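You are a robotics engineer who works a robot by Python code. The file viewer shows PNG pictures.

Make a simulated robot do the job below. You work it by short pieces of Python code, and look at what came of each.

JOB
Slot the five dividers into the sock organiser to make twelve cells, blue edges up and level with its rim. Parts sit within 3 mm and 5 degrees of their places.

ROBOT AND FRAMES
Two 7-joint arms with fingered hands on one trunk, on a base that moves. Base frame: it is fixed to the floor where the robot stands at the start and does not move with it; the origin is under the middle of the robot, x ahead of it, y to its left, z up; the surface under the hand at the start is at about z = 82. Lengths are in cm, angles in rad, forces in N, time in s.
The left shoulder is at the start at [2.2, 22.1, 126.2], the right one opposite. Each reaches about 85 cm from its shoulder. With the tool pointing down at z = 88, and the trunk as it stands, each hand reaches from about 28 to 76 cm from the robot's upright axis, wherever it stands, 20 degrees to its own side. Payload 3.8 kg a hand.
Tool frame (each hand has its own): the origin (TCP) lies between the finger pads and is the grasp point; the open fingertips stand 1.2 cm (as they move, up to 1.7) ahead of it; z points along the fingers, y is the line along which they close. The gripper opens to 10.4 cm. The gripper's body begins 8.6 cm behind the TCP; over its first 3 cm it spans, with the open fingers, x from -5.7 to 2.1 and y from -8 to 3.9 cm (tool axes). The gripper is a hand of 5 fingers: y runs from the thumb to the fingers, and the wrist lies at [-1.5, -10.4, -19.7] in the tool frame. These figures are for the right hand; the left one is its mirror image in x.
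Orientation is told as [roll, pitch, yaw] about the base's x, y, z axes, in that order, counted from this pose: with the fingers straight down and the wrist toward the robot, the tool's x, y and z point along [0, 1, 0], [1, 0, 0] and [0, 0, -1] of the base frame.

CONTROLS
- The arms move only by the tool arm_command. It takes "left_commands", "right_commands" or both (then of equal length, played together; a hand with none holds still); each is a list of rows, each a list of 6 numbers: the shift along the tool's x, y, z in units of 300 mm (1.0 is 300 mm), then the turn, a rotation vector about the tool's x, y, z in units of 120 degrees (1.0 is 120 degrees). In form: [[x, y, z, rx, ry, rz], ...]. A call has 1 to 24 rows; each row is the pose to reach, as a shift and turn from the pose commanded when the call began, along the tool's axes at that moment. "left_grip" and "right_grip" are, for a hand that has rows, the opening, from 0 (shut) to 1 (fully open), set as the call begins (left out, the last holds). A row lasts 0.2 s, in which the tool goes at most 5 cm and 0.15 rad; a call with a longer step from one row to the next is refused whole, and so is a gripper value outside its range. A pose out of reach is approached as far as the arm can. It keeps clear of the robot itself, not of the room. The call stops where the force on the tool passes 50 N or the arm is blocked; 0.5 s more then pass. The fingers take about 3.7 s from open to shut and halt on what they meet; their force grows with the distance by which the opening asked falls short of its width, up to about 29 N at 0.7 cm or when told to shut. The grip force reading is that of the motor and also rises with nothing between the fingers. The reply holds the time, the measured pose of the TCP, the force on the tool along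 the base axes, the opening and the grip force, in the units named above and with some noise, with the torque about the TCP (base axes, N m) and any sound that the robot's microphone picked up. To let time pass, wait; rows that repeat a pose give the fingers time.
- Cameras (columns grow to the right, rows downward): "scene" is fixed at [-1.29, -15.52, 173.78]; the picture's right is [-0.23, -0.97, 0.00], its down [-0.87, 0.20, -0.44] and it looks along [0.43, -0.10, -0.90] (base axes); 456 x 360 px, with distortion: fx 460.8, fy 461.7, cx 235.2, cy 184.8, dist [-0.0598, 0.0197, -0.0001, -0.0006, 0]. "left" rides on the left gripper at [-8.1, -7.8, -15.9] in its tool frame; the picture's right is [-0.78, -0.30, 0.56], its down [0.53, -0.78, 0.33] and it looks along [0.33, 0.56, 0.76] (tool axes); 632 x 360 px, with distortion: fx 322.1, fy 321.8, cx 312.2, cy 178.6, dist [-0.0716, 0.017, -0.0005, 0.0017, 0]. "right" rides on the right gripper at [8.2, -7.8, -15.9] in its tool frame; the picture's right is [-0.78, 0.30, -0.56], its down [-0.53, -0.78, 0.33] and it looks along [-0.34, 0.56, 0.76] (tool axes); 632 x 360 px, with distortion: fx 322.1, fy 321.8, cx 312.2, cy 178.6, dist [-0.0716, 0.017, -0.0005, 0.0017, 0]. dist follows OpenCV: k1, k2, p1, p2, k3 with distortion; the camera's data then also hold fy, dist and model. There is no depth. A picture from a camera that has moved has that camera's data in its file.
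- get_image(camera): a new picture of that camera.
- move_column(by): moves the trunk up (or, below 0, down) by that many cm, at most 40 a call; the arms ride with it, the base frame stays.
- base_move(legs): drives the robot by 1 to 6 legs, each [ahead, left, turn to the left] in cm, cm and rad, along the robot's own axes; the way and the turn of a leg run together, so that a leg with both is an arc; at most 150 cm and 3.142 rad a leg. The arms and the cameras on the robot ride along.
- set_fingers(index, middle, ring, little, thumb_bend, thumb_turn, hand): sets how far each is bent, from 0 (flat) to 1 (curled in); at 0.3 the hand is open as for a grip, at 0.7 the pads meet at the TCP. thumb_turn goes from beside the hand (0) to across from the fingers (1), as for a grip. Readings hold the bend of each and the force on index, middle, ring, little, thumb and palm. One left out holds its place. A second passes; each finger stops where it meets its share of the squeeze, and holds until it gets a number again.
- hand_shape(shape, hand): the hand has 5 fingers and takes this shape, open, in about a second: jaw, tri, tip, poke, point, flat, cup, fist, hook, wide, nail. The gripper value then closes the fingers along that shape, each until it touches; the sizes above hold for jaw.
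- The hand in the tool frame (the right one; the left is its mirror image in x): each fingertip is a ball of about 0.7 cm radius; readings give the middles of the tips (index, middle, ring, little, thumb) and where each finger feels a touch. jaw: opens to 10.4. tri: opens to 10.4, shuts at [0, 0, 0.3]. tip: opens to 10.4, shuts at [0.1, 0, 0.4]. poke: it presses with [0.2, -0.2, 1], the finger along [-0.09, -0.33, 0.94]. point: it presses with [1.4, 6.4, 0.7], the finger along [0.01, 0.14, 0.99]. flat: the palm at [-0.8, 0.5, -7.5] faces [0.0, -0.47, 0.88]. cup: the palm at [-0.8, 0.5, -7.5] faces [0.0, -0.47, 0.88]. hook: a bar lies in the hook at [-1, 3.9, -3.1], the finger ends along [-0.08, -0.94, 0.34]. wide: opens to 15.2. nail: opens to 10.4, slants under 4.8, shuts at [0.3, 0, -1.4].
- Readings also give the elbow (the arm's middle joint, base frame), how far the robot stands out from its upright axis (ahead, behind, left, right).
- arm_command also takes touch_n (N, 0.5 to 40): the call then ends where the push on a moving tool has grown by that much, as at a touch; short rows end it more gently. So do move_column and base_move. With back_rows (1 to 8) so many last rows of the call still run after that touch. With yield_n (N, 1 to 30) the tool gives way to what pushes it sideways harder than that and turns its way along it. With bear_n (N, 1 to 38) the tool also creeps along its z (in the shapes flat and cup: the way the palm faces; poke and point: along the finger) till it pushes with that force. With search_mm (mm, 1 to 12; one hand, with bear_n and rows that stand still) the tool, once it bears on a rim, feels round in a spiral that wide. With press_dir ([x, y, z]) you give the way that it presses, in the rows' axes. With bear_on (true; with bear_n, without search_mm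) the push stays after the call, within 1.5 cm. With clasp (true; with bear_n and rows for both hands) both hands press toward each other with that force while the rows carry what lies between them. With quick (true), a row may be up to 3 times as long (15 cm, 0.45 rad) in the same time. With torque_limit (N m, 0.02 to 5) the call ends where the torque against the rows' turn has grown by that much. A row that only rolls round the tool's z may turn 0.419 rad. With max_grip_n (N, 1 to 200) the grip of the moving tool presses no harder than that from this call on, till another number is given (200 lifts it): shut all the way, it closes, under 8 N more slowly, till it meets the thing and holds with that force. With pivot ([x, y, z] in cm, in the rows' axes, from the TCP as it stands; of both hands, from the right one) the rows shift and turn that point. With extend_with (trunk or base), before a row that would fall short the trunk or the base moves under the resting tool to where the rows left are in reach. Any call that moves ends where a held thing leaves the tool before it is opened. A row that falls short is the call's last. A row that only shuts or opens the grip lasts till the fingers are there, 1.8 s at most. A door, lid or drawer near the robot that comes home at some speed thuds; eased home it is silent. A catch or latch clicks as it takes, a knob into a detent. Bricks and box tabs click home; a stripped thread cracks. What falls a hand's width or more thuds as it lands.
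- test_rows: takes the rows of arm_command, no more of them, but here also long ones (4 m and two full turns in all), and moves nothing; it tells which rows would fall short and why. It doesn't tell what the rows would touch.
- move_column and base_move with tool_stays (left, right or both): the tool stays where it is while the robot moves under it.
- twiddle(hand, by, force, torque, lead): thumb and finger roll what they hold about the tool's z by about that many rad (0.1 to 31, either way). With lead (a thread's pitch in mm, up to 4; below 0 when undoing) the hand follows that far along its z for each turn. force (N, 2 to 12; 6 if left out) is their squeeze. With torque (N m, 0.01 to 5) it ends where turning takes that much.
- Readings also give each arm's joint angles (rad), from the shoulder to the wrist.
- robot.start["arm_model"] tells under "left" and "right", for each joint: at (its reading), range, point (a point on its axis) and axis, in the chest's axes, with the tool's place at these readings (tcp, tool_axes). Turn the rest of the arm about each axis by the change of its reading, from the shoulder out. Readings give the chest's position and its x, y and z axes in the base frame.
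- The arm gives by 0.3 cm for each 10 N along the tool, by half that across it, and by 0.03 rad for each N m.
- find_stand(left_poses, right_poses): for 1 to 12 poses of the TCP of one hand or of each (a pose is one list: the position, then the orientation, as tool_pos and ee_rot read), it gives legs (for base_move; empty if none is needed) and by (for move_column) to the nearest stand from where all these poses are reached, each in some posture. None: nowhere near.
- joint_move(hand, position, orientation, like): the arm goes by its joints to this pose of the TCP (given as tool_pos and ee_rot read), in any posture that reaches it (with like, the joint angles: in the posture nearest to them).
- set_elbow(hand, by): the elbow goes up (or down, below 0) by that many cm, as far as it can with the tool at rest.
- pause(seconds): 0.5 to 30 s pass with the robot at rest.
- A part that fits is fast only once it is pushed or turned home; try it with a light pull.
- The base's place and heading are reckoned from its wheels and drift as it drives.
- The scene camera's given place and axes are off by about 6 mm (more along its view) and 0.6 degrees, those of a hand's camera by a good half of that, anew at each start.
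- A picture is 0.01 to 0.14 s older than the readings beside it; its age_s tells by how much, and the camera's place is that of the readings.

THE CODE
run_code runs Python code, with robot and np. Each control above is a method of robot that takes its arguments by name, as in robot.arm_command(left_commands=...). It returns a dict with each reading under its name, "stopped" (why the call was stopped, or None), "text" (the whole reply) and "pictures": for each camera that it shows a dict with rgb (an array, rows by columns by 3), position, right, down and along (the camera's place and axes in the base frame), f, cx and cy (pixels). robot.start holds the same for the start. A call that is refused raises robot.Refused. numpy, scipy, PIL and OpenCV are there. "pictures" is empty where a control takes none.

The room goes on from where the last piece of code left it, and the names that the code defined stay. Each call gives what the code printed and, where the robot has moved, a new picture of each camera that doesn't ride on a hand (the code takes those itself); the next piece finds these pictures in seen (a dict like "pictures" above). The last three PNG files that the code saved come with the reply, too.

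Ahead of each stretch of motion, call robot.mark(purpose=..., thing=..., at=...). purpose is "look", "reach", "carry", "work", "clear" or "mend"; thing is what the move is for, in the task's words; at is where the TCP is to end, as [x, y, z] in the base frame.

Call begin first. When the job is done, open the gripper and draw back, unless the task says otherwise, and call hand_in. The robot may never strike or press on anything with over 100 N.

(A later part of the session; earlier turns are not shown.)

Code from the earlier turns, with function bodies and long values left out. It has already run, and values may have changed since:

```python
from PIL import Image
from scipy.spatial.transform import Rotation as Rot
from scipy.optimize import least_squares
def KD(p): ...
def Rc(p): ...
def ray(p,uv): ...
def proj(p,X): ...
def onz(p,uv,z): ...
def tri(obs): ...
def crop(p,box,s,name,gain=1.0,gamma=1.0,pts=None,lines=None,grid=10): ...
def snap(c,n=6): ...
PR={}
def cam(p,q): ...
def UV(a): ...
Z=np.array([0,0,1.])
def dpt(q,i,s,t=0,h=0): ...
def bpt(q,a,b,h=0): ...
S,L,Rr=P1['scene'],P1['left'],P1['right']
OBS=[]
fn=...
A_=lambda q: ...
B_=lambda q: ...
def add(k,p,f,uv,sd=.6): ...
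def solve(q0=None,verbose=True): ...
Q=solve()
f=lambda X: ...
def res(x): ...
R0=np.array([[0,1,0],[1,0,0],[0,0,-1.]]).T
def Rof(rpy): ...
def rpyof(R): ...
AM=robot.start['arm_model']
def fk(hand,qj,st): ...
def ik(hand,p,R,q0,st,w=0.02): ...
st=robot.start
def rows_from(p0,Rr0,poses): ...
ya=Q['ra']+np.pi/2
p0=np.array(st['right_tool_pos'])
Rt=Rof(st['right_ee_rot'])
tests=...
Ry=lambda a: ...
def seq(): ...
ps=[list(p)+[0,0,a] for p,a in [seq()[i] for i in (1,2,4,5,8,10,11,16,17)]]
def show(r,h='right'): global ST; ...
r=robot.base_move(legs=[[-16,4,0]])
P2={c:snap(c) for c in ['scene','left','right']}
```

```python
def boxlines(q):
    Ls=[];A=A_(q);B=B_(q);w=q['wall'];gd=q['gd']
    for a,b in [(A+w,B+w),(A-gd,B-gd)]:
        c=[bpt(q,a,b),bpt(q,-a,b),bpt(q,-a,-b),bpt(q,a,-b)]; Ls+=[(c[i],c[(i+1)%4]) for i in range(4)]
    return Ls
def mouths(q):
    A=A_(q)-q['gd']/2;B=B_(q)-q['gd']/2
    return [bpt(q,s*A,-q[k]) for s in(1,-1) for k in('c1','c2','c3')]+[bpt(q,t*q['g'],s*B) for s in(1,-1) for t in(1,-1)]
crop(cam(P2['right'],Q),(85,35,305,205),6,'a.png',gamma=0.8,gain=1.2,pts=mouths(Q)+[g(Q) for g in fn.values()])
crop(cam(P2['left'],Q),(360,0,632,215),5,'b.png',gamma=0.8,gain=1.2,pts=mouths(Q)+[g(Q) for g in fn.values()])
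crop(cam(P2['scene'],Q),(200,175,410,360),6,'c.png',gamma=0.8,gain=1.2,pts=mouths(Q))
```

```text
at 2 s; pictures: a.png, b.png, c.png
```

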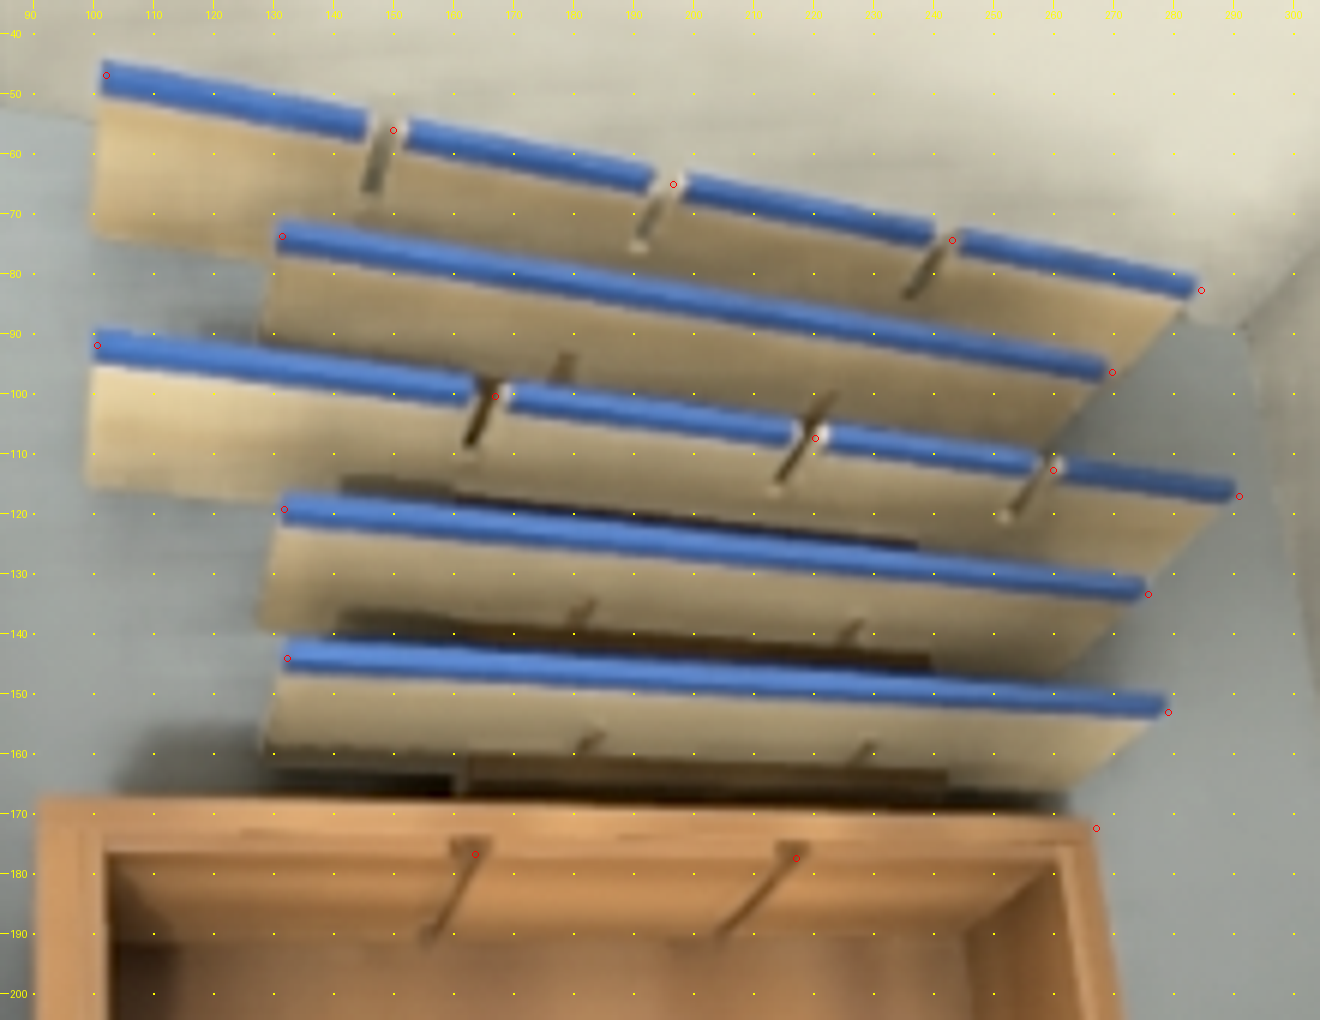

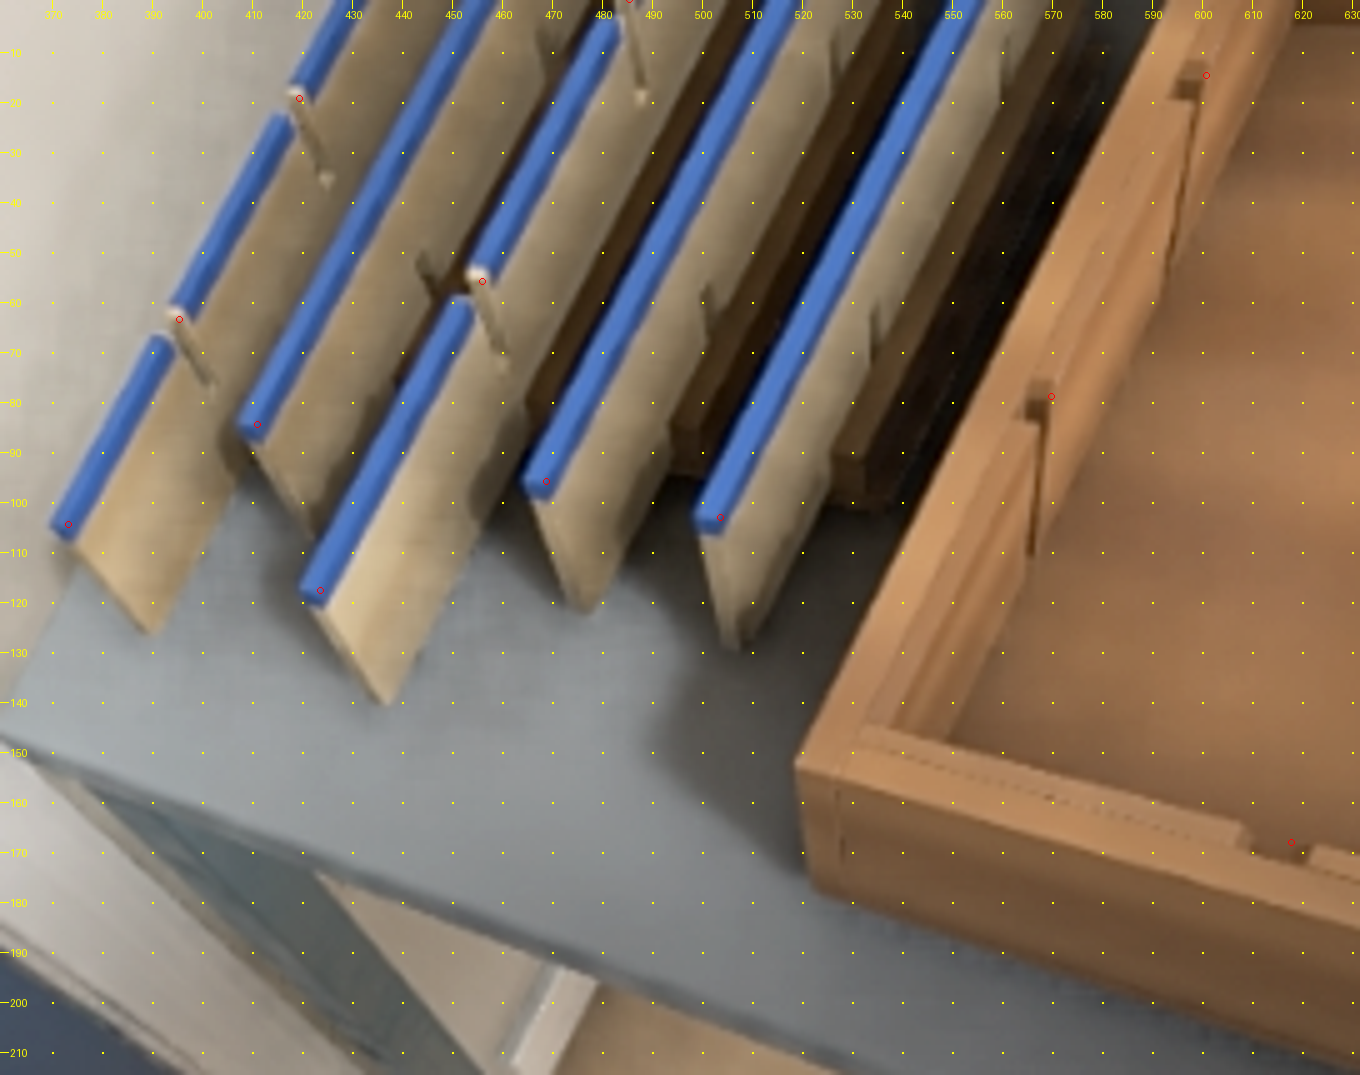

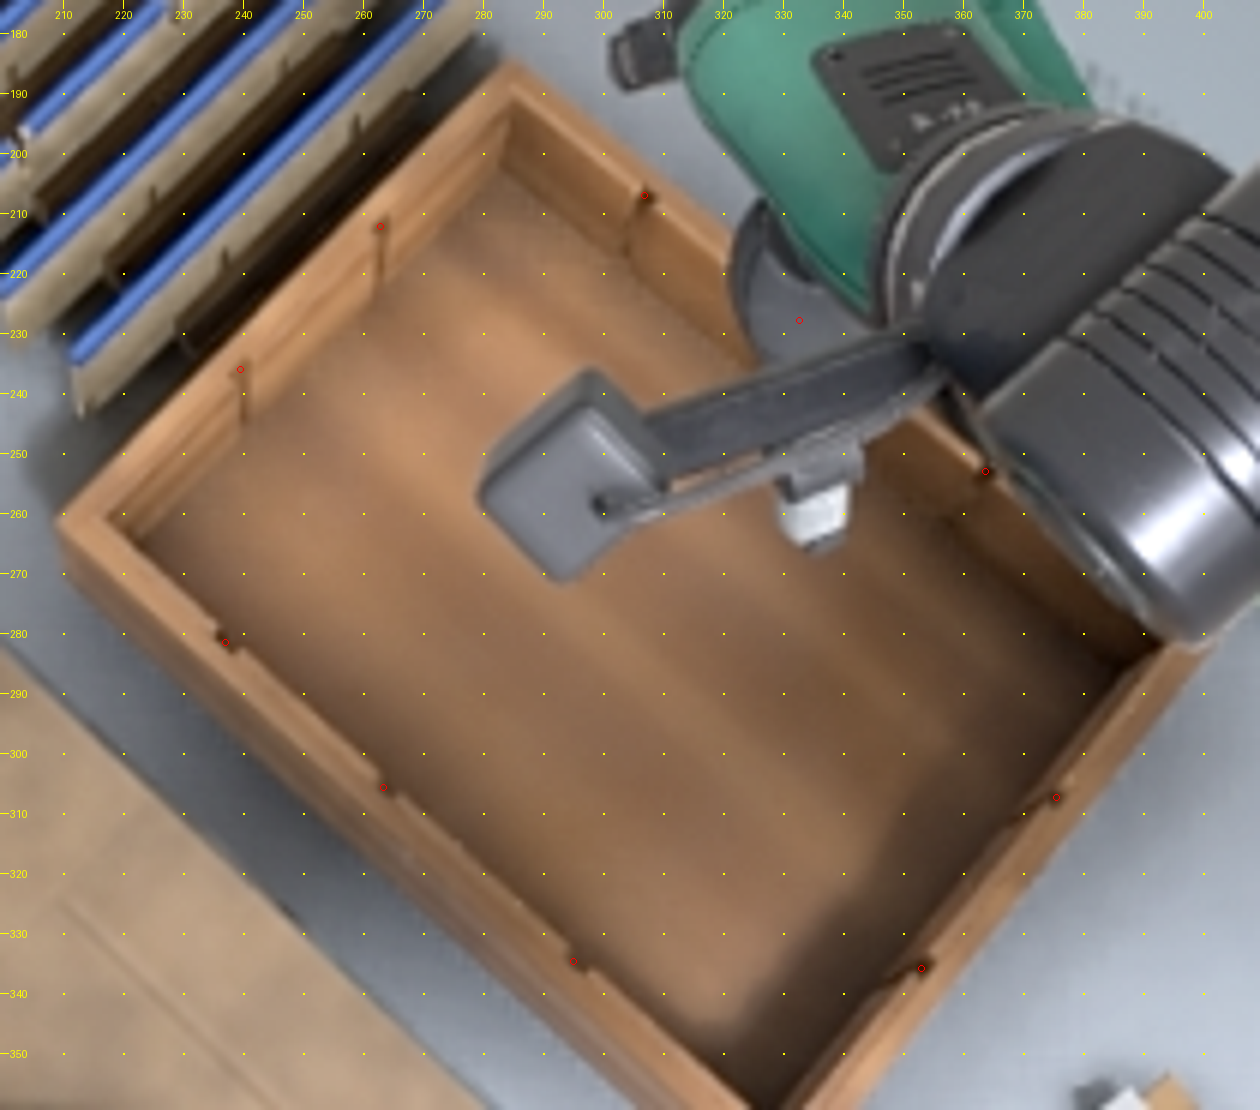

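```python
def cam(p,q):
    c=p['cam']; R=Rc(p); o=dict(p); pos=np.array(p['position'],float)
    if p.get('old'):
        Rz=Rot.from_rotvec([0,0,q['o_a']]).as_matrix(); pos=Rz@pos+[q['o_x'],q['o_y'],0]; R=Rz@R
    t=np.array([q[f'{c}_t{i}'] for i in range(3)]); w=np.array([q[f'{c}_r{i}'] for i in range(3)])
    n=p.get('id')
    if n and f'{n}_t0' in q:
        t=t+[q[f'{n}_t{i}'] for i in range(3)]; w=w+[q[f'{n}_r{i}'] for i in range(3)]
    o['position']=pos+R@t
    o['right'],o['down'],o['along']=(R@Rot.from_rotvec(w).as_matrix()).T; return o
def reg(p,n,sp=.06,sr=.0015):
    p['id']=n
    for i in range(3): PR[f'{n}_t{i}']=(0,sp); PR[f'{n}_r{i}']=(0,sr)
PR.update(o_x=(0,.3),o_y=(0,.3),o_a=(0,.004))
L['old']=Rr['old']=True
S2,L2,R2=P2['scene'],P2['left'],P2['right']
for p,n in [(L,'pL1'),(Rr,'pR1'),(L2,'pL2'),(R2,'pR2')]: reg(p,n)
def c2p(box,s): return lambda X,Y:(X/s-.5+box[0],Y/s-.5+box[1])
g=c2p((85,35),6)
for k,xy in dict(d1near=(102,70),d1s1=(388,125),d1s2=(669,180),d1s3=(948,235),d1far=(1197,282),d2near=(278,228),d2far=(1108,364),d3near=(93,338),d3s1=(491,389),d3s2=(811,431),d3s3=(1049,463),d3far=(1236,487),d4near=(280,501),d4far=(1145,585),d5near=(283,649),d5far=(1167,703),boxc=(1092,819)).items(): add(k,R2,fn[k],g(*xy),.5)
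BF={'NL':lambda q:bpt(q,-A_(q)-q['wall'],B_(q)+q['wall']),'FL':fn['boxc'],'FR':lambda q:bpt(q,A_(q)+q['wall'],-B_(q)-q['wall']),'NR':lambda q:bpt(q,-A_(q)-q['wall'],-B_(q)-q['wall']),
'NLb':lambda q:bpt(q,-A_(q)-q['wall'],B_(q)+q['wall'],q['tz']-q['bz'])}
for a,sa in (('N',-1),('F',1)):
    for b,sb in (('L',1),('R',-1)):
        BF[a+b+'i']=lambda q,sa=sa,sb=sb:bpt(q,sa*(A_(q)-q['gd']),sb*(B_(q)-q['gd']))
        BF['g'+b+a]=lambda q,sa=sa,sb=sb:bpt(q,sa*q['g'],sb*(B_(q)-q['gd']/2))
    for j in '123': BF['g'+a+j]=lambda q,sa=sa,j=j:bpt(q,sa*(A_(q)-q['gd']/2),-q['c'+j])
for k,xy in dict(NL=(38,795),NLi=(106,852),FLi=(1059,861),gLN=(471,847),gLF=(793,849)).items(): add(k,R2,BF[k],g(*xy),.4)
for i,s,xy in [(1,-1,(91,237)),(3,-1,(84,488)),(4,-1,(256,628)),(5,-1,(263,744)),(5,1,(1066,791))]:
    add(f'd{i}b',R2,lambda q,i=i,s=s:dpt(q,i,s*q['LL' if i in(1,3) else 'LS']/2,-q['T']/2,-q['H']),g(*xy),.6)
g=c2p((360,0),5)
for k,xy in dict(d1near=(60,526),d1s1=(172,320),d1s2=(290,100),d2near=(248,425),d3near=(311,592),d3s1=(473,281),d4near=(536,483),d5near=(708,518)).items(): add(k,L2,fn[k],g(*xy),.5)
for k,xy in dict(NL=(794,763),NLb=(814,889),NLi=(888,729),gLN=(1036,397),gLF=(1191,75),gN1=(1270,844)).items(): add(k,L2,BF[k],g(*xy),.5)
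for i,xy in [(1,(155,635)),(3,(390,707)),(4,(592,614)),(5,(743,651))]:
    add(f'd{i}b',L2,lambda q,i=i:dpt(q,i,-q['LL' if i in(1,3) else 'LS']/2,-q['T']/2,-q['H']),g(*xy),.6)
g=c2p((200,175),6)
for k,xy in dict(gN1=(226,641),gN2=(385,788),gN3=(576,962),gRN=(922,967),gRF=(1057,796),NLi=(106,518)).items(): add(k,S,BF[k],g(*xy),.5)
def solve(q0=None,verbose=True):
    ks=list(PR); x0=np.array([(q0 or {}).get(k,PR[k][0]) for k in ks]); m=np.array([PR[k][0] for k in ks]); sd=np.array([PR[k][1] for k in ks])
    grp={}
    for i,ob in enumerate(OBS): grp.setdefault(id(ob[1]),[]).append(i)
    uv=np.array([o[3] for o in OBS],float); s=np.array([o[4] for o in OBS])[:,None]
    def res(x):
        q=dict(zip(ks,x)); out=np.zeros_like(uv)
        for ii in grp.values(): out[ii]=proj(cam(OBS[ii[0]][1],q),[OBS[i][2](q) for i in ii])
        return np.r_[((out-uv)/s).ravel(),(x-m)/sd]
    o=least_squares(res,x0,x_scale=sd); C=np.linalg.inv(o.jac.T@o.jac); q=dict(zip(ks,o.x))
    if verbose:
        print('cost',o.cost,len(OBS))
        print(' '.join(f'{k}={q[k]:.3f}({C[i,i]**.5:.3f})' for i,k in enumerate(ks) if k[0]!='p'))
        print([(k,p.get('id',p['cam']),np.round(o.fun[2*i:2*i+2]*s,1).tolist()) for i,(k,p,f,uv,s) in enumerate(OBS) if np.abs(o.fun[2*i:2*i+2]).max()>1.6])
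    return q
Q=solve(Q)
u,v=UV(Q['ra'])
def res(x):
    r=[]
    for p,uv in [(S,(247,100)),(S,(249.5,5)),(Rr,(247,128)),(Rr,(362,1)),(L,(501,10)),(R2,(376,1)),(R2,(294,88))]:
        o,d=ray(cam(p,Q),uv); n=np.cross(d,Z); n/=np.linalg.norm(n); r.append((np.r_[x,0]-o)@n)
    return r
o=least_squares(res,[62,-34]); print('wall corner',f(np.r_[o.x,0]),o.fun)
print('white thing',[f(onz(cam(S,Q),(423,357),z)) for z in (82,90,100)],[f(onz(cam(S,Q),(455,328),z)) for z in (82,90,100)])
```

```text
cost 41.34161436846807 115
scene_t0=-0.220(0.361) scene_r0=-0.006(0.004) scene_t1=0.218(0.347) scene_r1=-0.000(0.004) scene_t2=0.279(0.498) scene_r2=0.001(0.004) left_t0=0.048(0.221) left_r0=-0.003(0.003) left_t1=-0.130(0.221) left_r1=-0.005(0.003) left_t2=0.364(0.270) left_r2=-0.001(0.003) right_t0=0.088(0.229) right_r0=-0.000(0.003) right_t1=0.075(0.220) right_r1=-0.001(0.003) right_t2=-0.469(0.262) right_r2=0.005(0.003) rx=40.790(0.373) ry=-22.531(0.292) ra=-0.977(0.004) rz=88.549(0.384) rp=3.418(0.044) LL=27.769(0.239) LS=20.751(0.181) H=5.756(0.095) T=0.330(0.080) c1=-8.059(0.072) c2=-1.520(0.030) c3=6.016(0.058) g=3.424(0.035) bx=18.148(0.260) by=-33.428(0.267) ba=-0.980(0.004) bz=88.684(0.383) wall=0.691(0.031) gd=0.408(0.034) clr=0.080(0.024) tz=81.986(0.429) du1=0.043(0.180) dv1=-0.001(0.079) da1=0.001(0.002) du2=0.009(0.180) dv2=0.003(0.058) da2=0.000(0.003) du3=-0.001(0.180) dv3=-0.006(0.047) da3=0.002(0.002) du4=-0.019(0.180) dv4=0.002(0.058) da4=-0.001(0.003) du5=-0.032(0.180) dv5=0.001(0.079) da5=-0.002(0.003) o_x=0.127(0.154) o_y=0.121(0.115) o_a=0.002(0.002)
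[('d5nb', 'pL1', [-1.0, 0.2]), ('d5b', 'pR2', [-1.0, 3.1])]
wall corner [66.2 36.5  0. ] [-0.013  0.178  0.204 -0.003 -0.027 -0.159 -0.18 ]
white thing [array([ 42. , -30.3,  82. ]), array([ 39.4, -28.5,  90. ]), array([ 36.1, -26.2, 100. ])] [array([ 50.8, -32. ,  82. ]), array([ 47.4, -30. ,  90. ]), array([ 43.1, -27.6, 100. ])]
at 2 s; pictures: none, as the robot has not moved
```

```python
OBS[:]=[o for o in OBS if not(o[0]=='d5b' and o[1] is R2 and o[3][0]<200)]
PR['T']=(.45,.05)
Q=solve(Q,False)
from scipy.interpolate import BSpline
def cur(): return np.array(ST['right_tool_pos'],float),np.array(ST['right_ee_rot'],float)
def path(ctrl,n=None,vmax=3.5,wmax=.13,k=2):
    # smooth B-spline from the present pose through control poses [x,y,z,r,p,y], eased at both ends
    p,e=cur(); C=np.array([np.r_[p,e]]+[np.array(c,float) for c in ctrl]); k=min(k,len(C)-1)
    kn=np.r_[[0]*k,np.linspace(0,1,len(C)-k+1),[1]*k]; D=BSpline(kn,C,k)(np.linspace(0,1,600))
    d=np.diff(D,axis=0); ds=np.maximum(np.linalg.norm(d[:,:3],axis=1)/vmax,np.linalg.norm(d[:,3:],axis=1)/wmax); s=np.r_[0,np.cumsum(ds)]
    if n is None: n=min(24,int(np.ceil(s[-1]+2.5)))
    w=np.minimum(1,np.minimum(np.arange(1,n+1)/3.,np.arange(n,0,-1)/3.5)); t=np.cumsum(w)/w.sum()*s[-1]
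    return np.array([np.interp(t,s,D[:,j]) for j in range(6)]).T
def rows(W):
    p,e=cur(); return rows_from(p,Rof(e),[(w[:3],Rof(w[3:])) for w in W])
def go(W,**kw):
    r=robot.arm_command(right_commands=rows(W),**kw); show(r); return r
def rel(d,rv=(0,0,0),n=4,hold=0,**kw):
    # shift d and turn rv in base axes, from the commanded pose
    R=Rof(cur()[1]); t=np.arange(1,n+1)/n
    rr=[list(np.r_[R.T@np.array(d,float)*a/30,R.T@np.array(rv,float)*a/np.radians(120)]) for a in t]; rr+=[rr[-1]]*hold
    r=robot.arm_command(right_commands=rr,**kw); show(r); return r
def full(p,name,s=2): 
    im=Image.fromarray(p['rgb']); im.resize((im.width*s,im.height*s),Image.LANCZOS).save(name)
ya=Q['ra']+np.pi/2
G1=dpt(Q,1,0.3,0,-0.8)
robot.mark(purpose='reach',thing='first long divider',at=[float(x) for x in G1])
r=robot.hand_shape(shape='tri',hand='right'); show(r)
W=path([np.r_[G1+Z*14,0,0,ya],np.r_[G1+Z*3.6,0,0,ya]],n=18)
print(robot.test_rows(right_commands=rows(W))['text'])
r=go(W,right_grip=0.16)
R3=snap('right');S3=snap('scene');L3=snap('left')
crop(cam(R3,Q),(0,0,632,360),2,'a.png',pts=[g_(Q) for g_ in fn.values()],grid=50); crop(S3,(130,80,330,260),5,'b.png'); crop(L3,(330,0,632,180),3,'c.png',grid=20)
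```

```text
t 3.0 stop None | pos [19.24, -32.67, 112.52] rot [0.002, 0.0, 0.002] F [-0.1, 0.0, -0.3] T [-0.01, -0.01, 0.01] w 10.22 gf 0.0
   ff [0.0, 0.1, 0.0, 0.1, 0.0, 0.0] tips [[0.81, 5.75, 0.28], [-0.95, 5.9, 0.38], [-2.52, -0.86, -5.0], [-3.63, -1.04, -5.61], [0.06, -5.82, 0.24]] q [0.733, 2.204, -0.686, 2.389, 1.662, -0.714, 0.529] elbow [-22.17, -42.55, 139.89]
every row is in reach
right fingertips at the last pose, as now bent (base frame): [[50.9, -15.1, 91.1], [52.0, -16.4, 91.0], [47.3, -21.5, 96.4], [47.8, -22.6, 97.0], [41.7, -22.3, 91.2]]
t 7.1 stop None | pos [46.74, -19.02, 91.3] rot [-0.003, 0.003, 0.593] F [0.1, 0.1, -0.2] T [0.0, -0.02, 0.02] w 1.64 gf 0.1
   ff [0.0, 0.1, 0.1, 0.1, 0.1, 0.0] tips [[0.91, 1.47, 0.39], [-0.93, 1.53, 0.4], [-2.46, -0.71, -5.55], [-3.75, -0.77, -6.21], [-0.07, -1.58, 0.33]] q [0.86, 0.567, -0.66, 1.141, 1.063, -1.051, -0.393] elbow [6.36, -31.72, 110.6]
    {"right joints allow a turn about the tool's z of": [2.094, -0.698]}
at 7 s; pictures: scene, a.png, b.png, c.png
```

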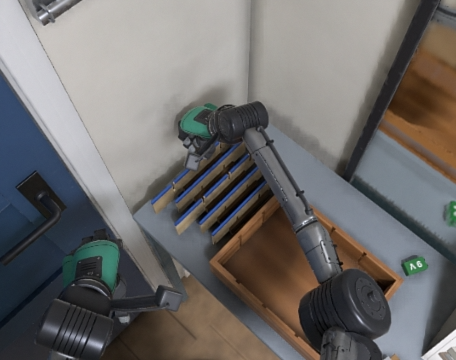

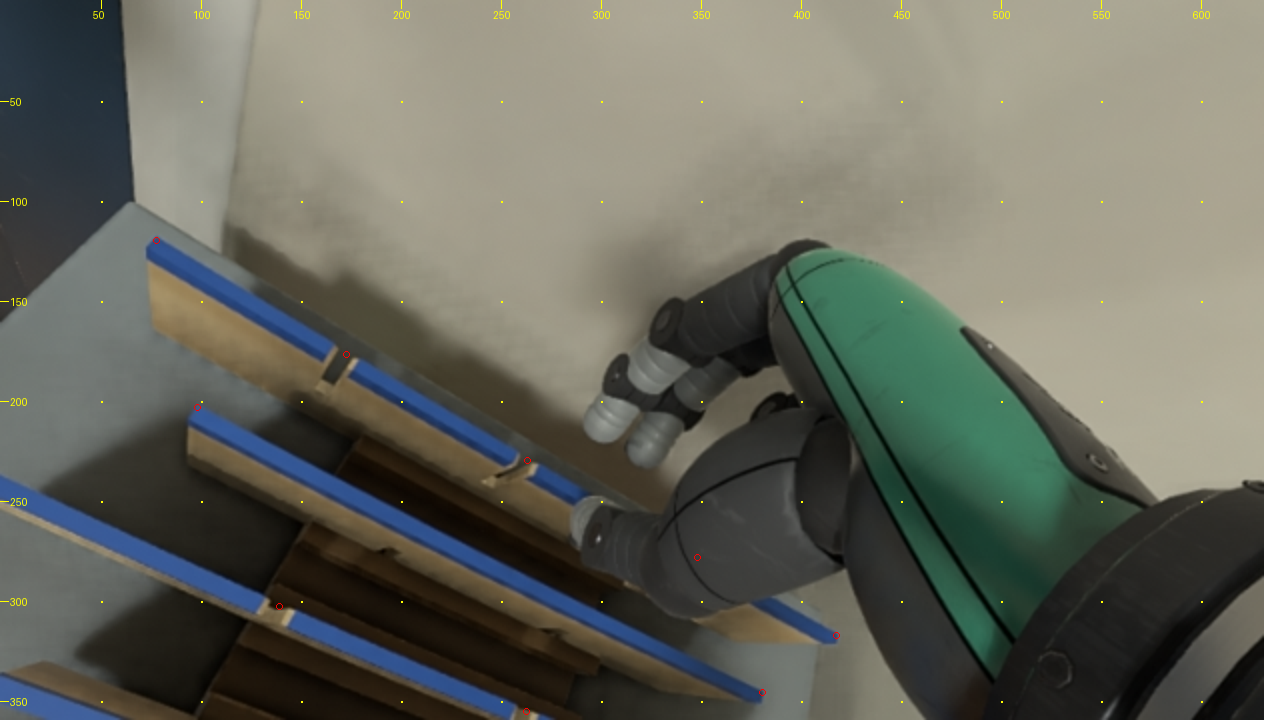

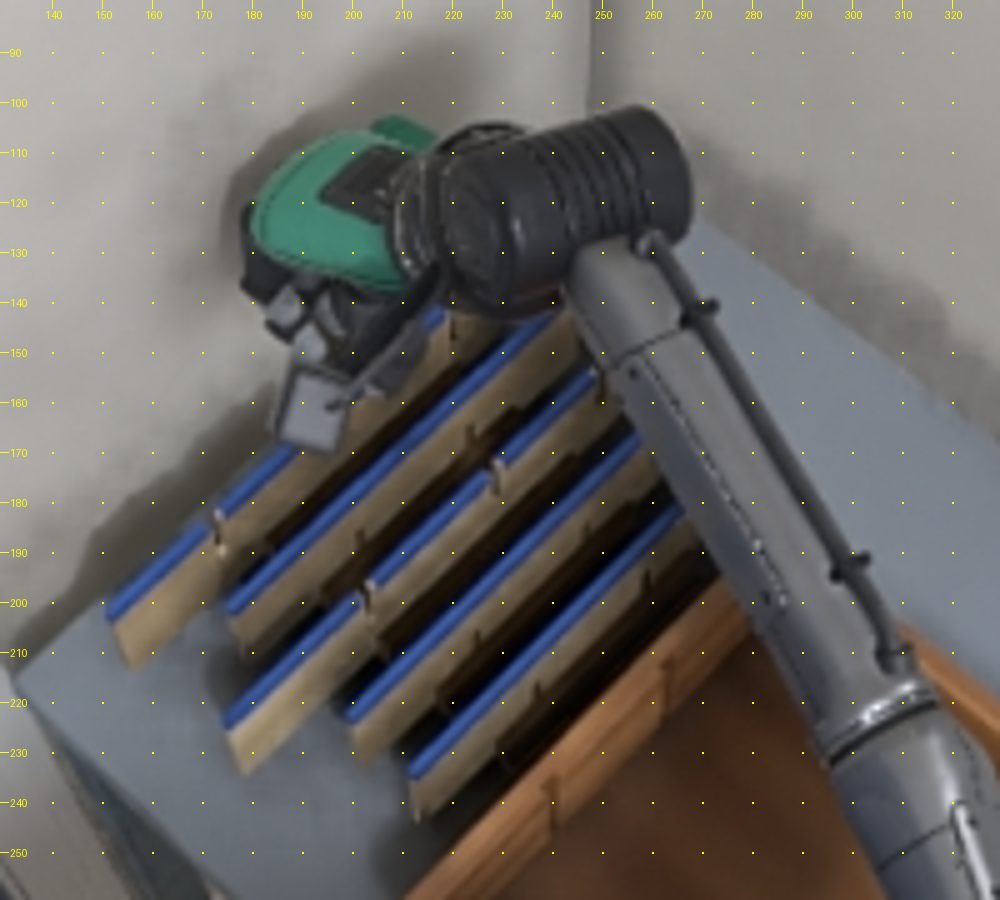

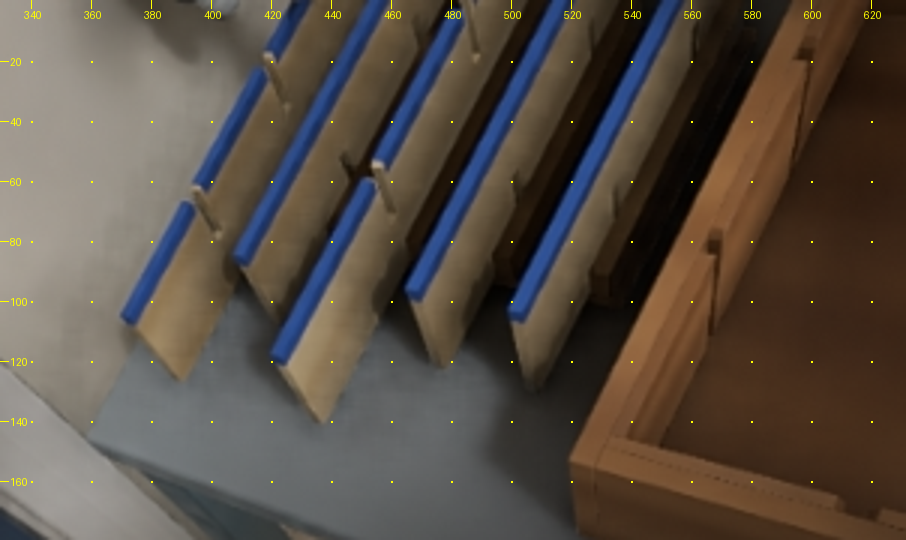

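```python
TC=[]
def tc(p,st):
    R=Rof(st['right_ee_rot']); t=np.array(st['right_tool_pos']); TC.append((R.T@(p['position']-t),R.T@Rc(p))); print('cam in tool',TC[-1][0],Rot.from_matrix(TC[-1][1]).as_rotvec().round(4).tolist())
tc(Rr,robot.start); tc(R3,ST)
print(r['pictures'].keys(), L3['position'],L3['along'])
crop(R3,(60,105,200,245),8,'a.png',gamma=.8,gain=1.3)
crop(R3,(225,135,435,360),6,'b.png',gamma=.8,gain=1.3)
crop(R3,(0,225,180,360),7,'c.png',gamma=.7,gain=1.3)
```

```text
cam in tool [  8.2    -7.942 -15.894] [-0.6737, 0.6703, 2.5067]
cam in tool [  8.135  -7.894 -15.831] [-0.6732, 0.6712, 2.5064]
dict_keys([]) [ 11.93 -10.13 119.42] [ 0.556  0.335 -0.761]
at 7 s; pictures: a.png, b.png, c.png
```

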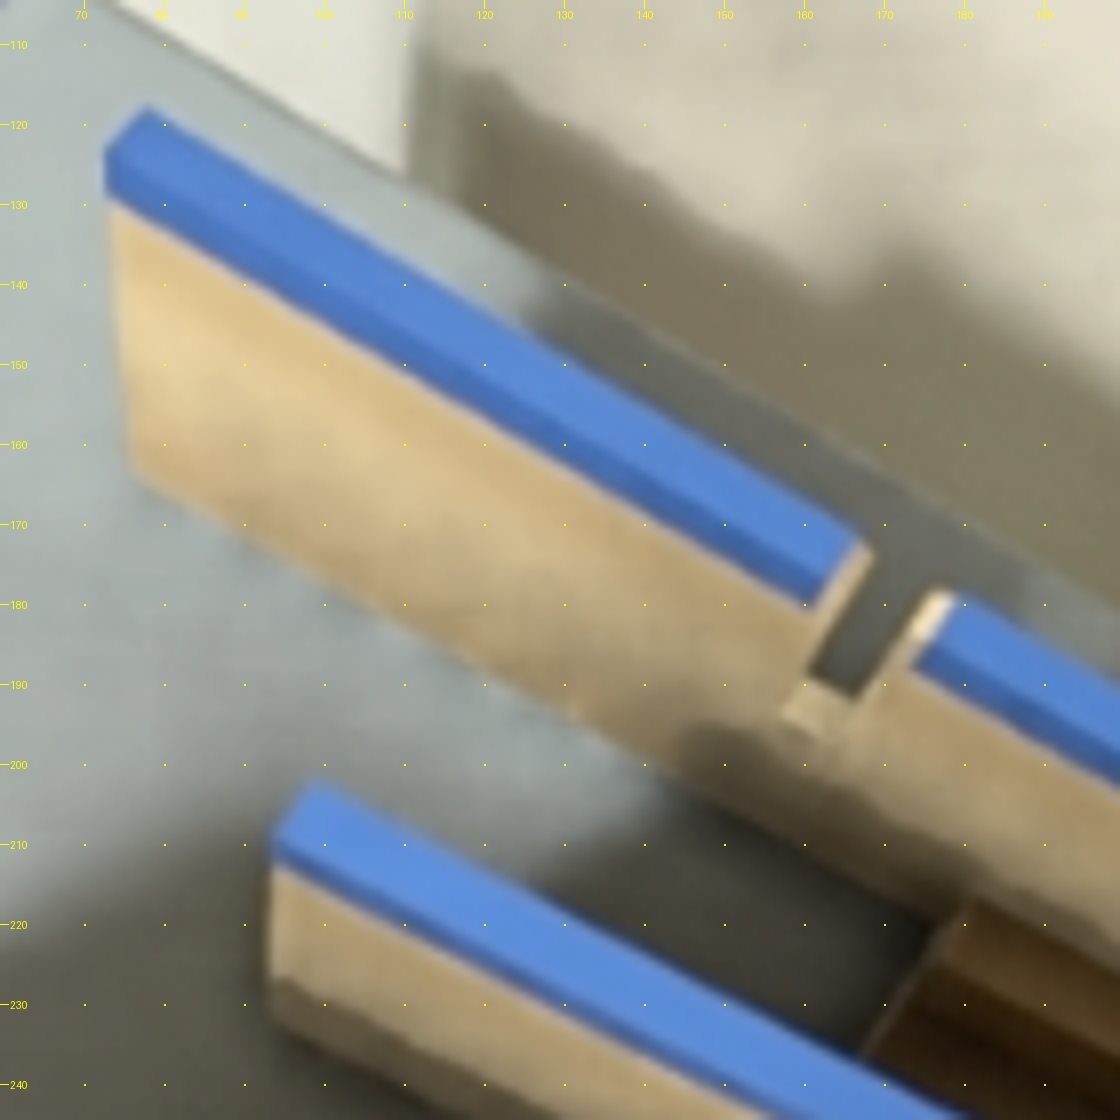

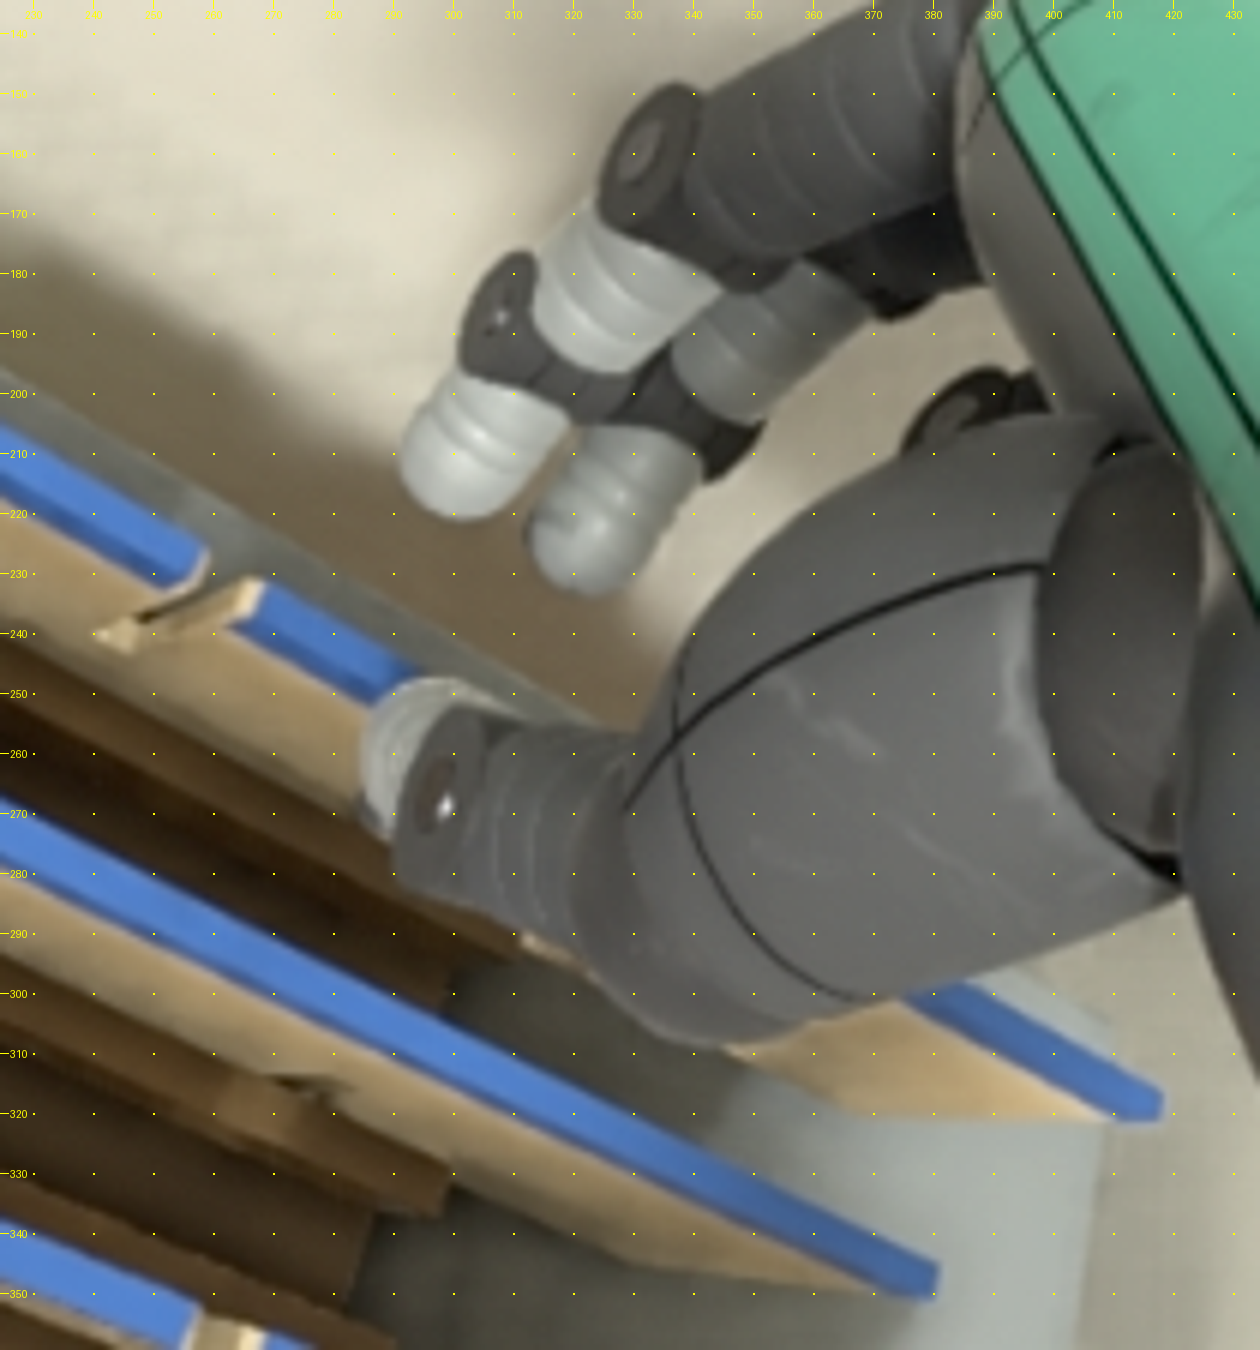

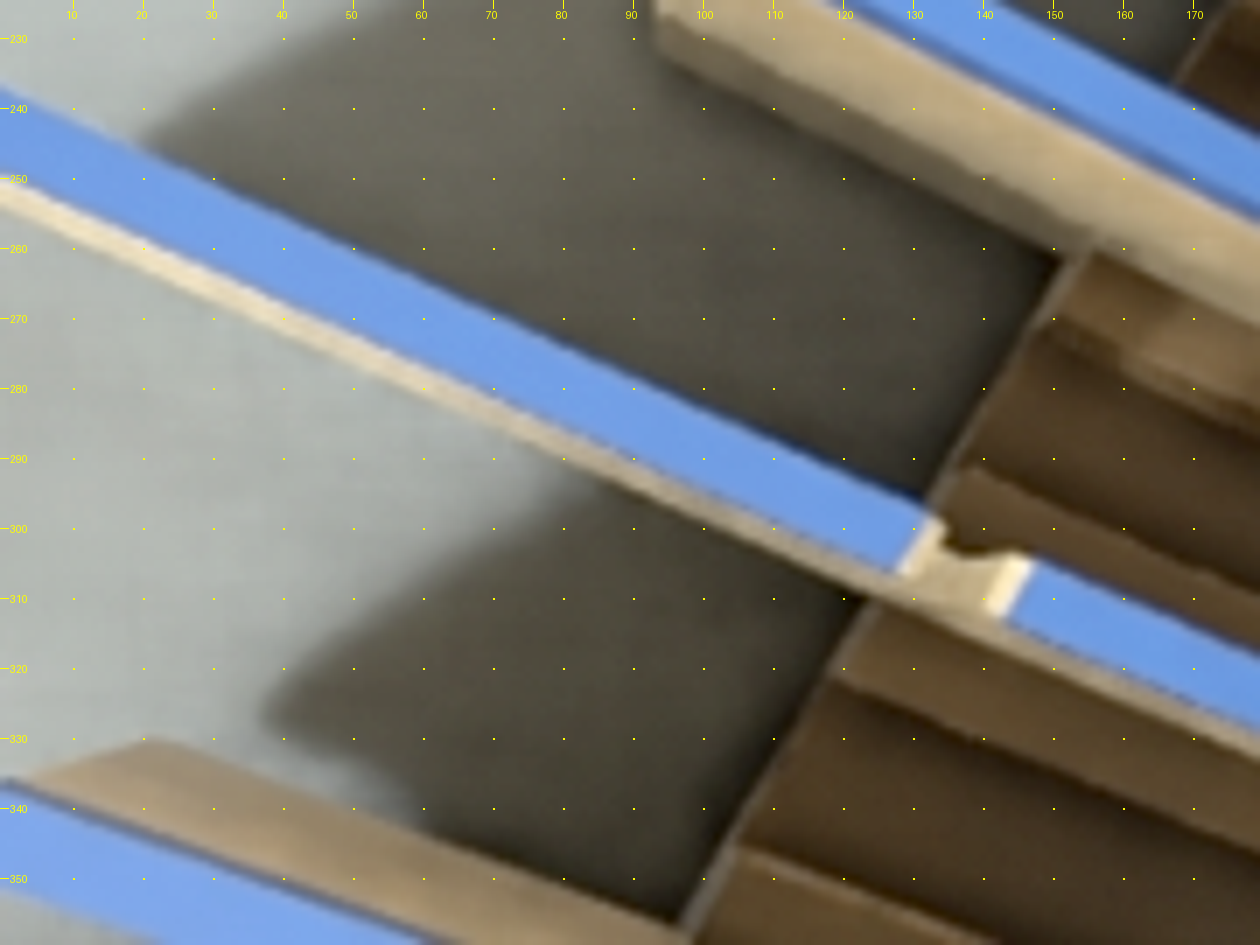

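```python
reg(R3,'pR3')
ST3=ST
g=c2p((60,105),8)
add('d1n+',R3,lambda q:dpt(q,1,-q['LL']/2,q['T']/2),g(148,103),.5); add('d1n-',R3,lambda q:dpt(q,1,-q['LL']/2,-q['T']/2),g(103,151),.5)
add('d2n+',R3,lambda q:dpt(q,2,-q['LS']/2,q['T']/2),g(314,775),.5); add('d2n-',R3,lambda q:dpt(q,2,-q['LS']/2,-q['T']/2),g(271,831),.5)
add('d1s1',R3,lambda q:dpt(q,1,q['c1'],q['T']/2),g((861+961)/2,(535+591)/2),.5)
add('d1b',R3,lambda q:dpt(q,1,-q['LL']/2,-q['T']/2,-q['H']),g(131,471),.7)
add('d2b',R3,lambda q:dpt(q,2,-q['LS']/2,-q['T']/2,-q['H']),g(268,1018),.7)
g=c2p((225,135),6)
add('d1s2',R3,lambda q:dpt(q,1,q['c2'],q['T']/2),g((205+268)/2,(545+581)/2),.5)
add('d1f',R3,lambda q:dpt(q,1,q['LL']/2,q['T']/2),g(1164,1097),.5)
add('d2f',R3,lambda q:dpt(q,2,q['LS']/2,q['T']/2),g(940,1268),.5)
add('d2f-',R3,lambda q:dpt(q,2,q['LS']/2,-q['T']/2),g(935,1299),.5)
add('d3s2',R3,lambda q:dpt(q,3,-q['c2'],q['T']/2),g((202+268)/2,(1302+1331)/2),.6)
Rt3=Rof(ST3['right_ee_rot']);pt3=np.array(ST3['right_tool_pos'])
add('tipI',R3,lambda q:pt3+Rt3@ST3['right_fingertips'][0],g(463,457),1.5)
add('tipM',R3,lambda q:pt3+Rt3@ST3['right_fingertips'][1],g(588,535),1.5)
g7=c2p((0,225),7)
add('d3s1+',R3,lambda q:dpt(q,3,-q['c3'],q['T']/2),g7((931+1035)/2,(513+559)/2),.5)
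add('d3s1-',R3,lambda q:dpt(q,3,-q['c3'],-q['T']/2),g7((897+1006)/2,(570+616)/2),.5)
Q=solve(Q)
C3=cam(R3,Q)
def intool(p,uv,x):
    o,d=ray(p,uv); o=Rt3.T@(o-pt3); d=Rt3.T@d; return o+d*(x-o[0])/d[0]
print('DIP',intool(C3,g(500,312),1.7),'PIP',intool(C3,g(643,155),1.95),'thumb IP',intool(C3,g(436,790),1.0),intool(C3,g(436,790),.8))
for i in (1,2): print([ (Rt3.T@(dpt(Q,i,s)-pt3)) for s in (-10,0,10)])
```

```text
cost 30.186702317143833 130
scene_t0=-0.200(0.346) scene_r0=-0.006(0.003) scene_t1=0.164(0.321) scene_r1=-0.001(0.004) scene_t2=0.459(0.262) scene_r2=0.000(0.003) left_t0=-0.025(0.146) left_r0=-0.004(0.003) left_t1=-0.240(0.123) left_r1=-0.004(0.003) left_t2=0.323(0.202) left_r2=-0.001(0.003) right_t0=0.113(0.095) right_r0=-0.000(0.002) right_t1=-0.009(0.103) right_r1=-0.002(0.002) right_t2=-0.438(0.226) right_r2=0.004(0.002) rx=40.715(0.193) ry=-22.501(0.168) ra=-0.977(0.003) rz=88.738(0.230) rp=3.402(0.034) LL=27.663(0.094) LS=20.661(0.071) H=5.783(0.058) T=0.424(0.016) c1=-8.019(0.032) c2=-1.513(0.022) c3=5.988(0.029) g=3.407(0.023) bx=18.168(0.148) by=-33.365(0.124) ba=-0.979(0.003) bz=88.908(0.245) wall=0.681(0.030) gd=0.411(0.034) clr=0.078(0.024) tz=82.179(0.282) du1=0.034(0.180) dv1=-0.007(0.078) da1=-0.000(0.002) du2=0.009(0.179) dv2=0.003(0.056) da2=0.000(0.002) du3=0.009(0.180) dv3=0.004(0.046) da3=0.001(0.002) du4=-0.015(0.180) dv4=0.008(0.058) da4=-0.001(0.003) du5=-0.037(0.180) dv5=-0.008(0.079) da5=-0.001(0.003) o_x=0.072(0.090) o_y=0.166(0.100) o_a=0.001(0.002)
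[]
DIP [ 1.7    2.253 -1.117] PIP [ 1.95   2.969 -3.518] thumb IP [ 1.    -2.722 -1.868] [ 0.8   -2.573 -1.469]
[array([10.461, -0.147,  2.531]), array([ 0.461, -0.136,  2.561]), array([-9.539, -0.126,  2.591])]
[array([10.482, -3.541,  2.541]), array([ 0.483, -3.528,  2.571]), array([-9.517, -3.516,  2.601])]
at 7 s; pictures: none, as the robot has not moved
```

```python
r=rel(Rt3@np.array([0,-0.12,3.45]),rv=(0.003,-0.003,0),n=5,right_grip=0.125,touch_n=4)
if not r['stopped']:
    r=rel((0,0,0),n=2,right_grip=0.0)
R4=snap('right');L4=snap('left')
crop(cam(R4,Q),(0,0,632,360),2,'a.png',pts=[g_(Q) for g_ in fn.values()],grid=50); crop(L4,(330,0,632,180),3,'c.png',grid=20)
```

```text
t 9.1 stop None | pos [46.55, -19.0, 88.06] rot [0.003, -0.001, 0.593] F [-0.3, -0.6, 0.4] T [-0.01, -0.01, 0.01] w 1.29 gf 0.0
   ff [0.1, 0.0, 0.1, 0.0, 0.0, 0.0] tips [[0.72, 1.24, 0.44], [-0.89, 1.33, 0.24], [-2.46, -0.71, -5.55], [-3.75, -0.77, -6.21], [-0.08, -1.33, 0.34]] q [0.826, 0.539, -0.658, 1.077, 1.073, -0.983, -0.45] elbow [6.21, -31.72, 109.25]
    {"right joints allow a turn about the tool's z of": [2.094, -0.524]}
t 10.8 stop None | pos [46.56, -18.98, 88.05] rot [0.004, -0.003, 0.597] F [0.8, 0.7, 0.4] T [-0.02, -0.01, -0.02] w 0.0 gf 29.2
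   ff [15.4, 12.7, 0.0, 0.0, 27.5, 0.1] tips [[0.63, 0.86, 0.42], [-0.82, 0.78, 0.3], [-2.54, -0.68, -6.32], [-3.67, -0.84, -6.79], [0.12, -0.52, 0.21]] q [0.826, 0.539, -0.658, 1.077, 1.073, -0.983, -0.452] elbow [6.21, -31.72, 109.25]
    {'left_mean force': [-0.03, 0.06, -0.08], 'right_mean force': [0.19, 0.02, 0.09], 'right_touch': [[0.71, 0.43, 0.44], [-0.91, 0.51, 0.32], None, None, [0.13, 0.02, 0.34]], "right joints allow a turn about the tool's z of": [2.094, -0.524]}
at 11 s; pictures: scene, a.png, c.png
```

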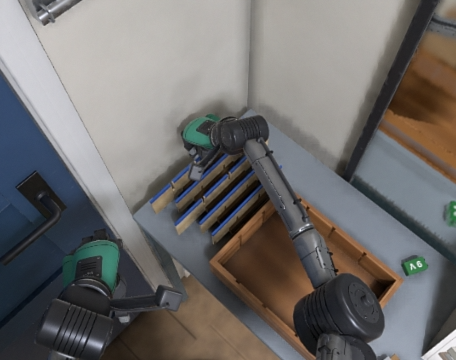

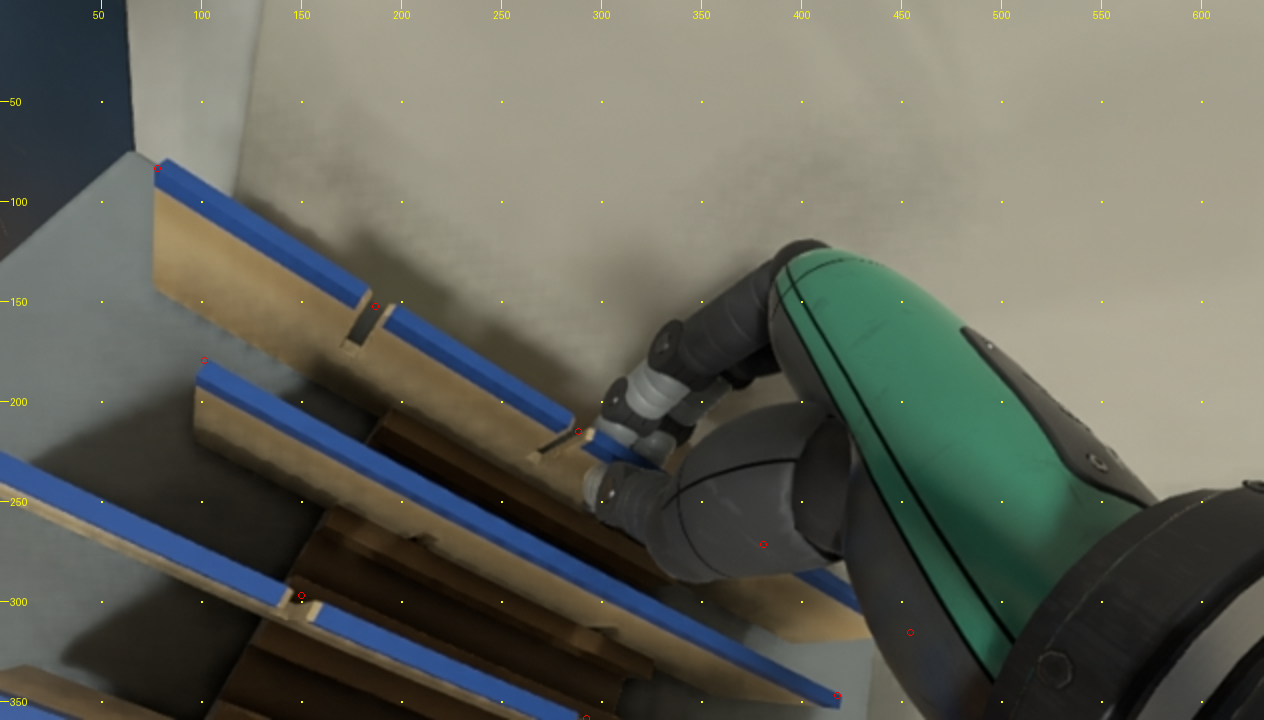

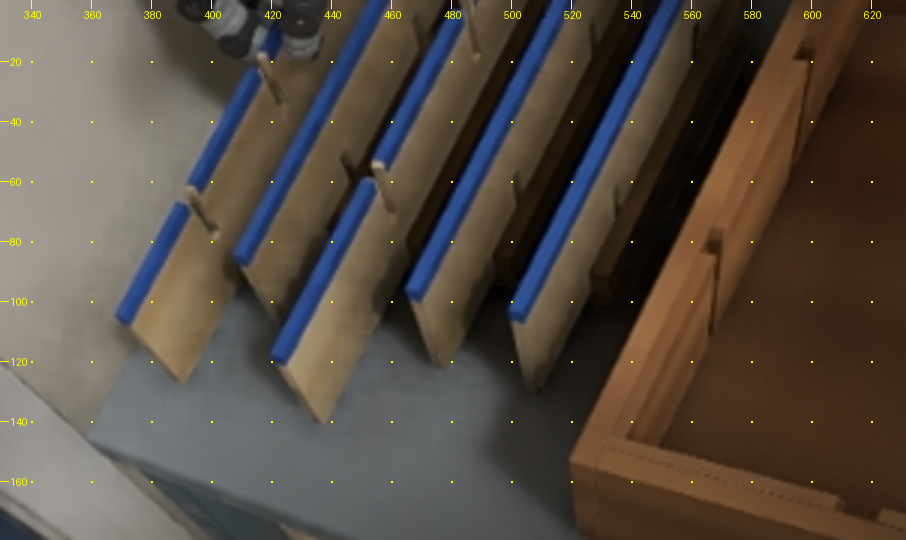

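```python
yb=Q['ba']
T1=bpt(Q,Q['g']-0.2,-0.35,-0.8)
robot.mark(purpose='carry',thing='first long divider',at=[float(x) for x in T1])
def relz(zs,**kw):
    R=Rof(cur()[1]); r=robot.arm_command(right_commands=[list(np.r_[R.T@Z*z/30,0,0,0]) for z in zs],**kw); show(r); return r
r=relz([0.5,1.4,2.6,4.2,5.8,7.0])
R5=snap('right');L5=snap('left');ST5=ST
crop(cam(R5,Q),(0,0,632,360),2,'a.png',pts=[g_(Q) for g_ in fn.values()],grid=50); crop(L5,(330,0,632,180),4,'c.png',grid=20)
```

```text
t 12.4 stop None | pos [46.59, -19.2, 94.88] rot [0.002, -0.003, 0.593] F [0.7, 0.1, -0.2] T [-0.02, 0.01, 0.01] w 0.0 gf 29.4
   ff [12.8, 13.0, 0.0, 0.1, 25.9, 0.0] tips [[0.63, 0.86, 0.42], [-1.03, 0.81, 0.26], [-2.51, -0.47, -6.59], [-3.68, -0.55, -7.02], [-0.06, -0.48, 0.15]] q [0.887, 0.59, -0.634, 1.204, 1.068, -1.119, -0.358] elbow [6.57, -32.95, 111.46]
    {'right_touch': [[0.75, 0.39, 0.24], [-1.03, 0.29, 0.23], None, None, [-0.2, -0.03, 0.32]], "right joints allow a turn about the tool's z of": [2.269, -0.698]}
at 12 s; pictures: scene, a.png, c.png
```

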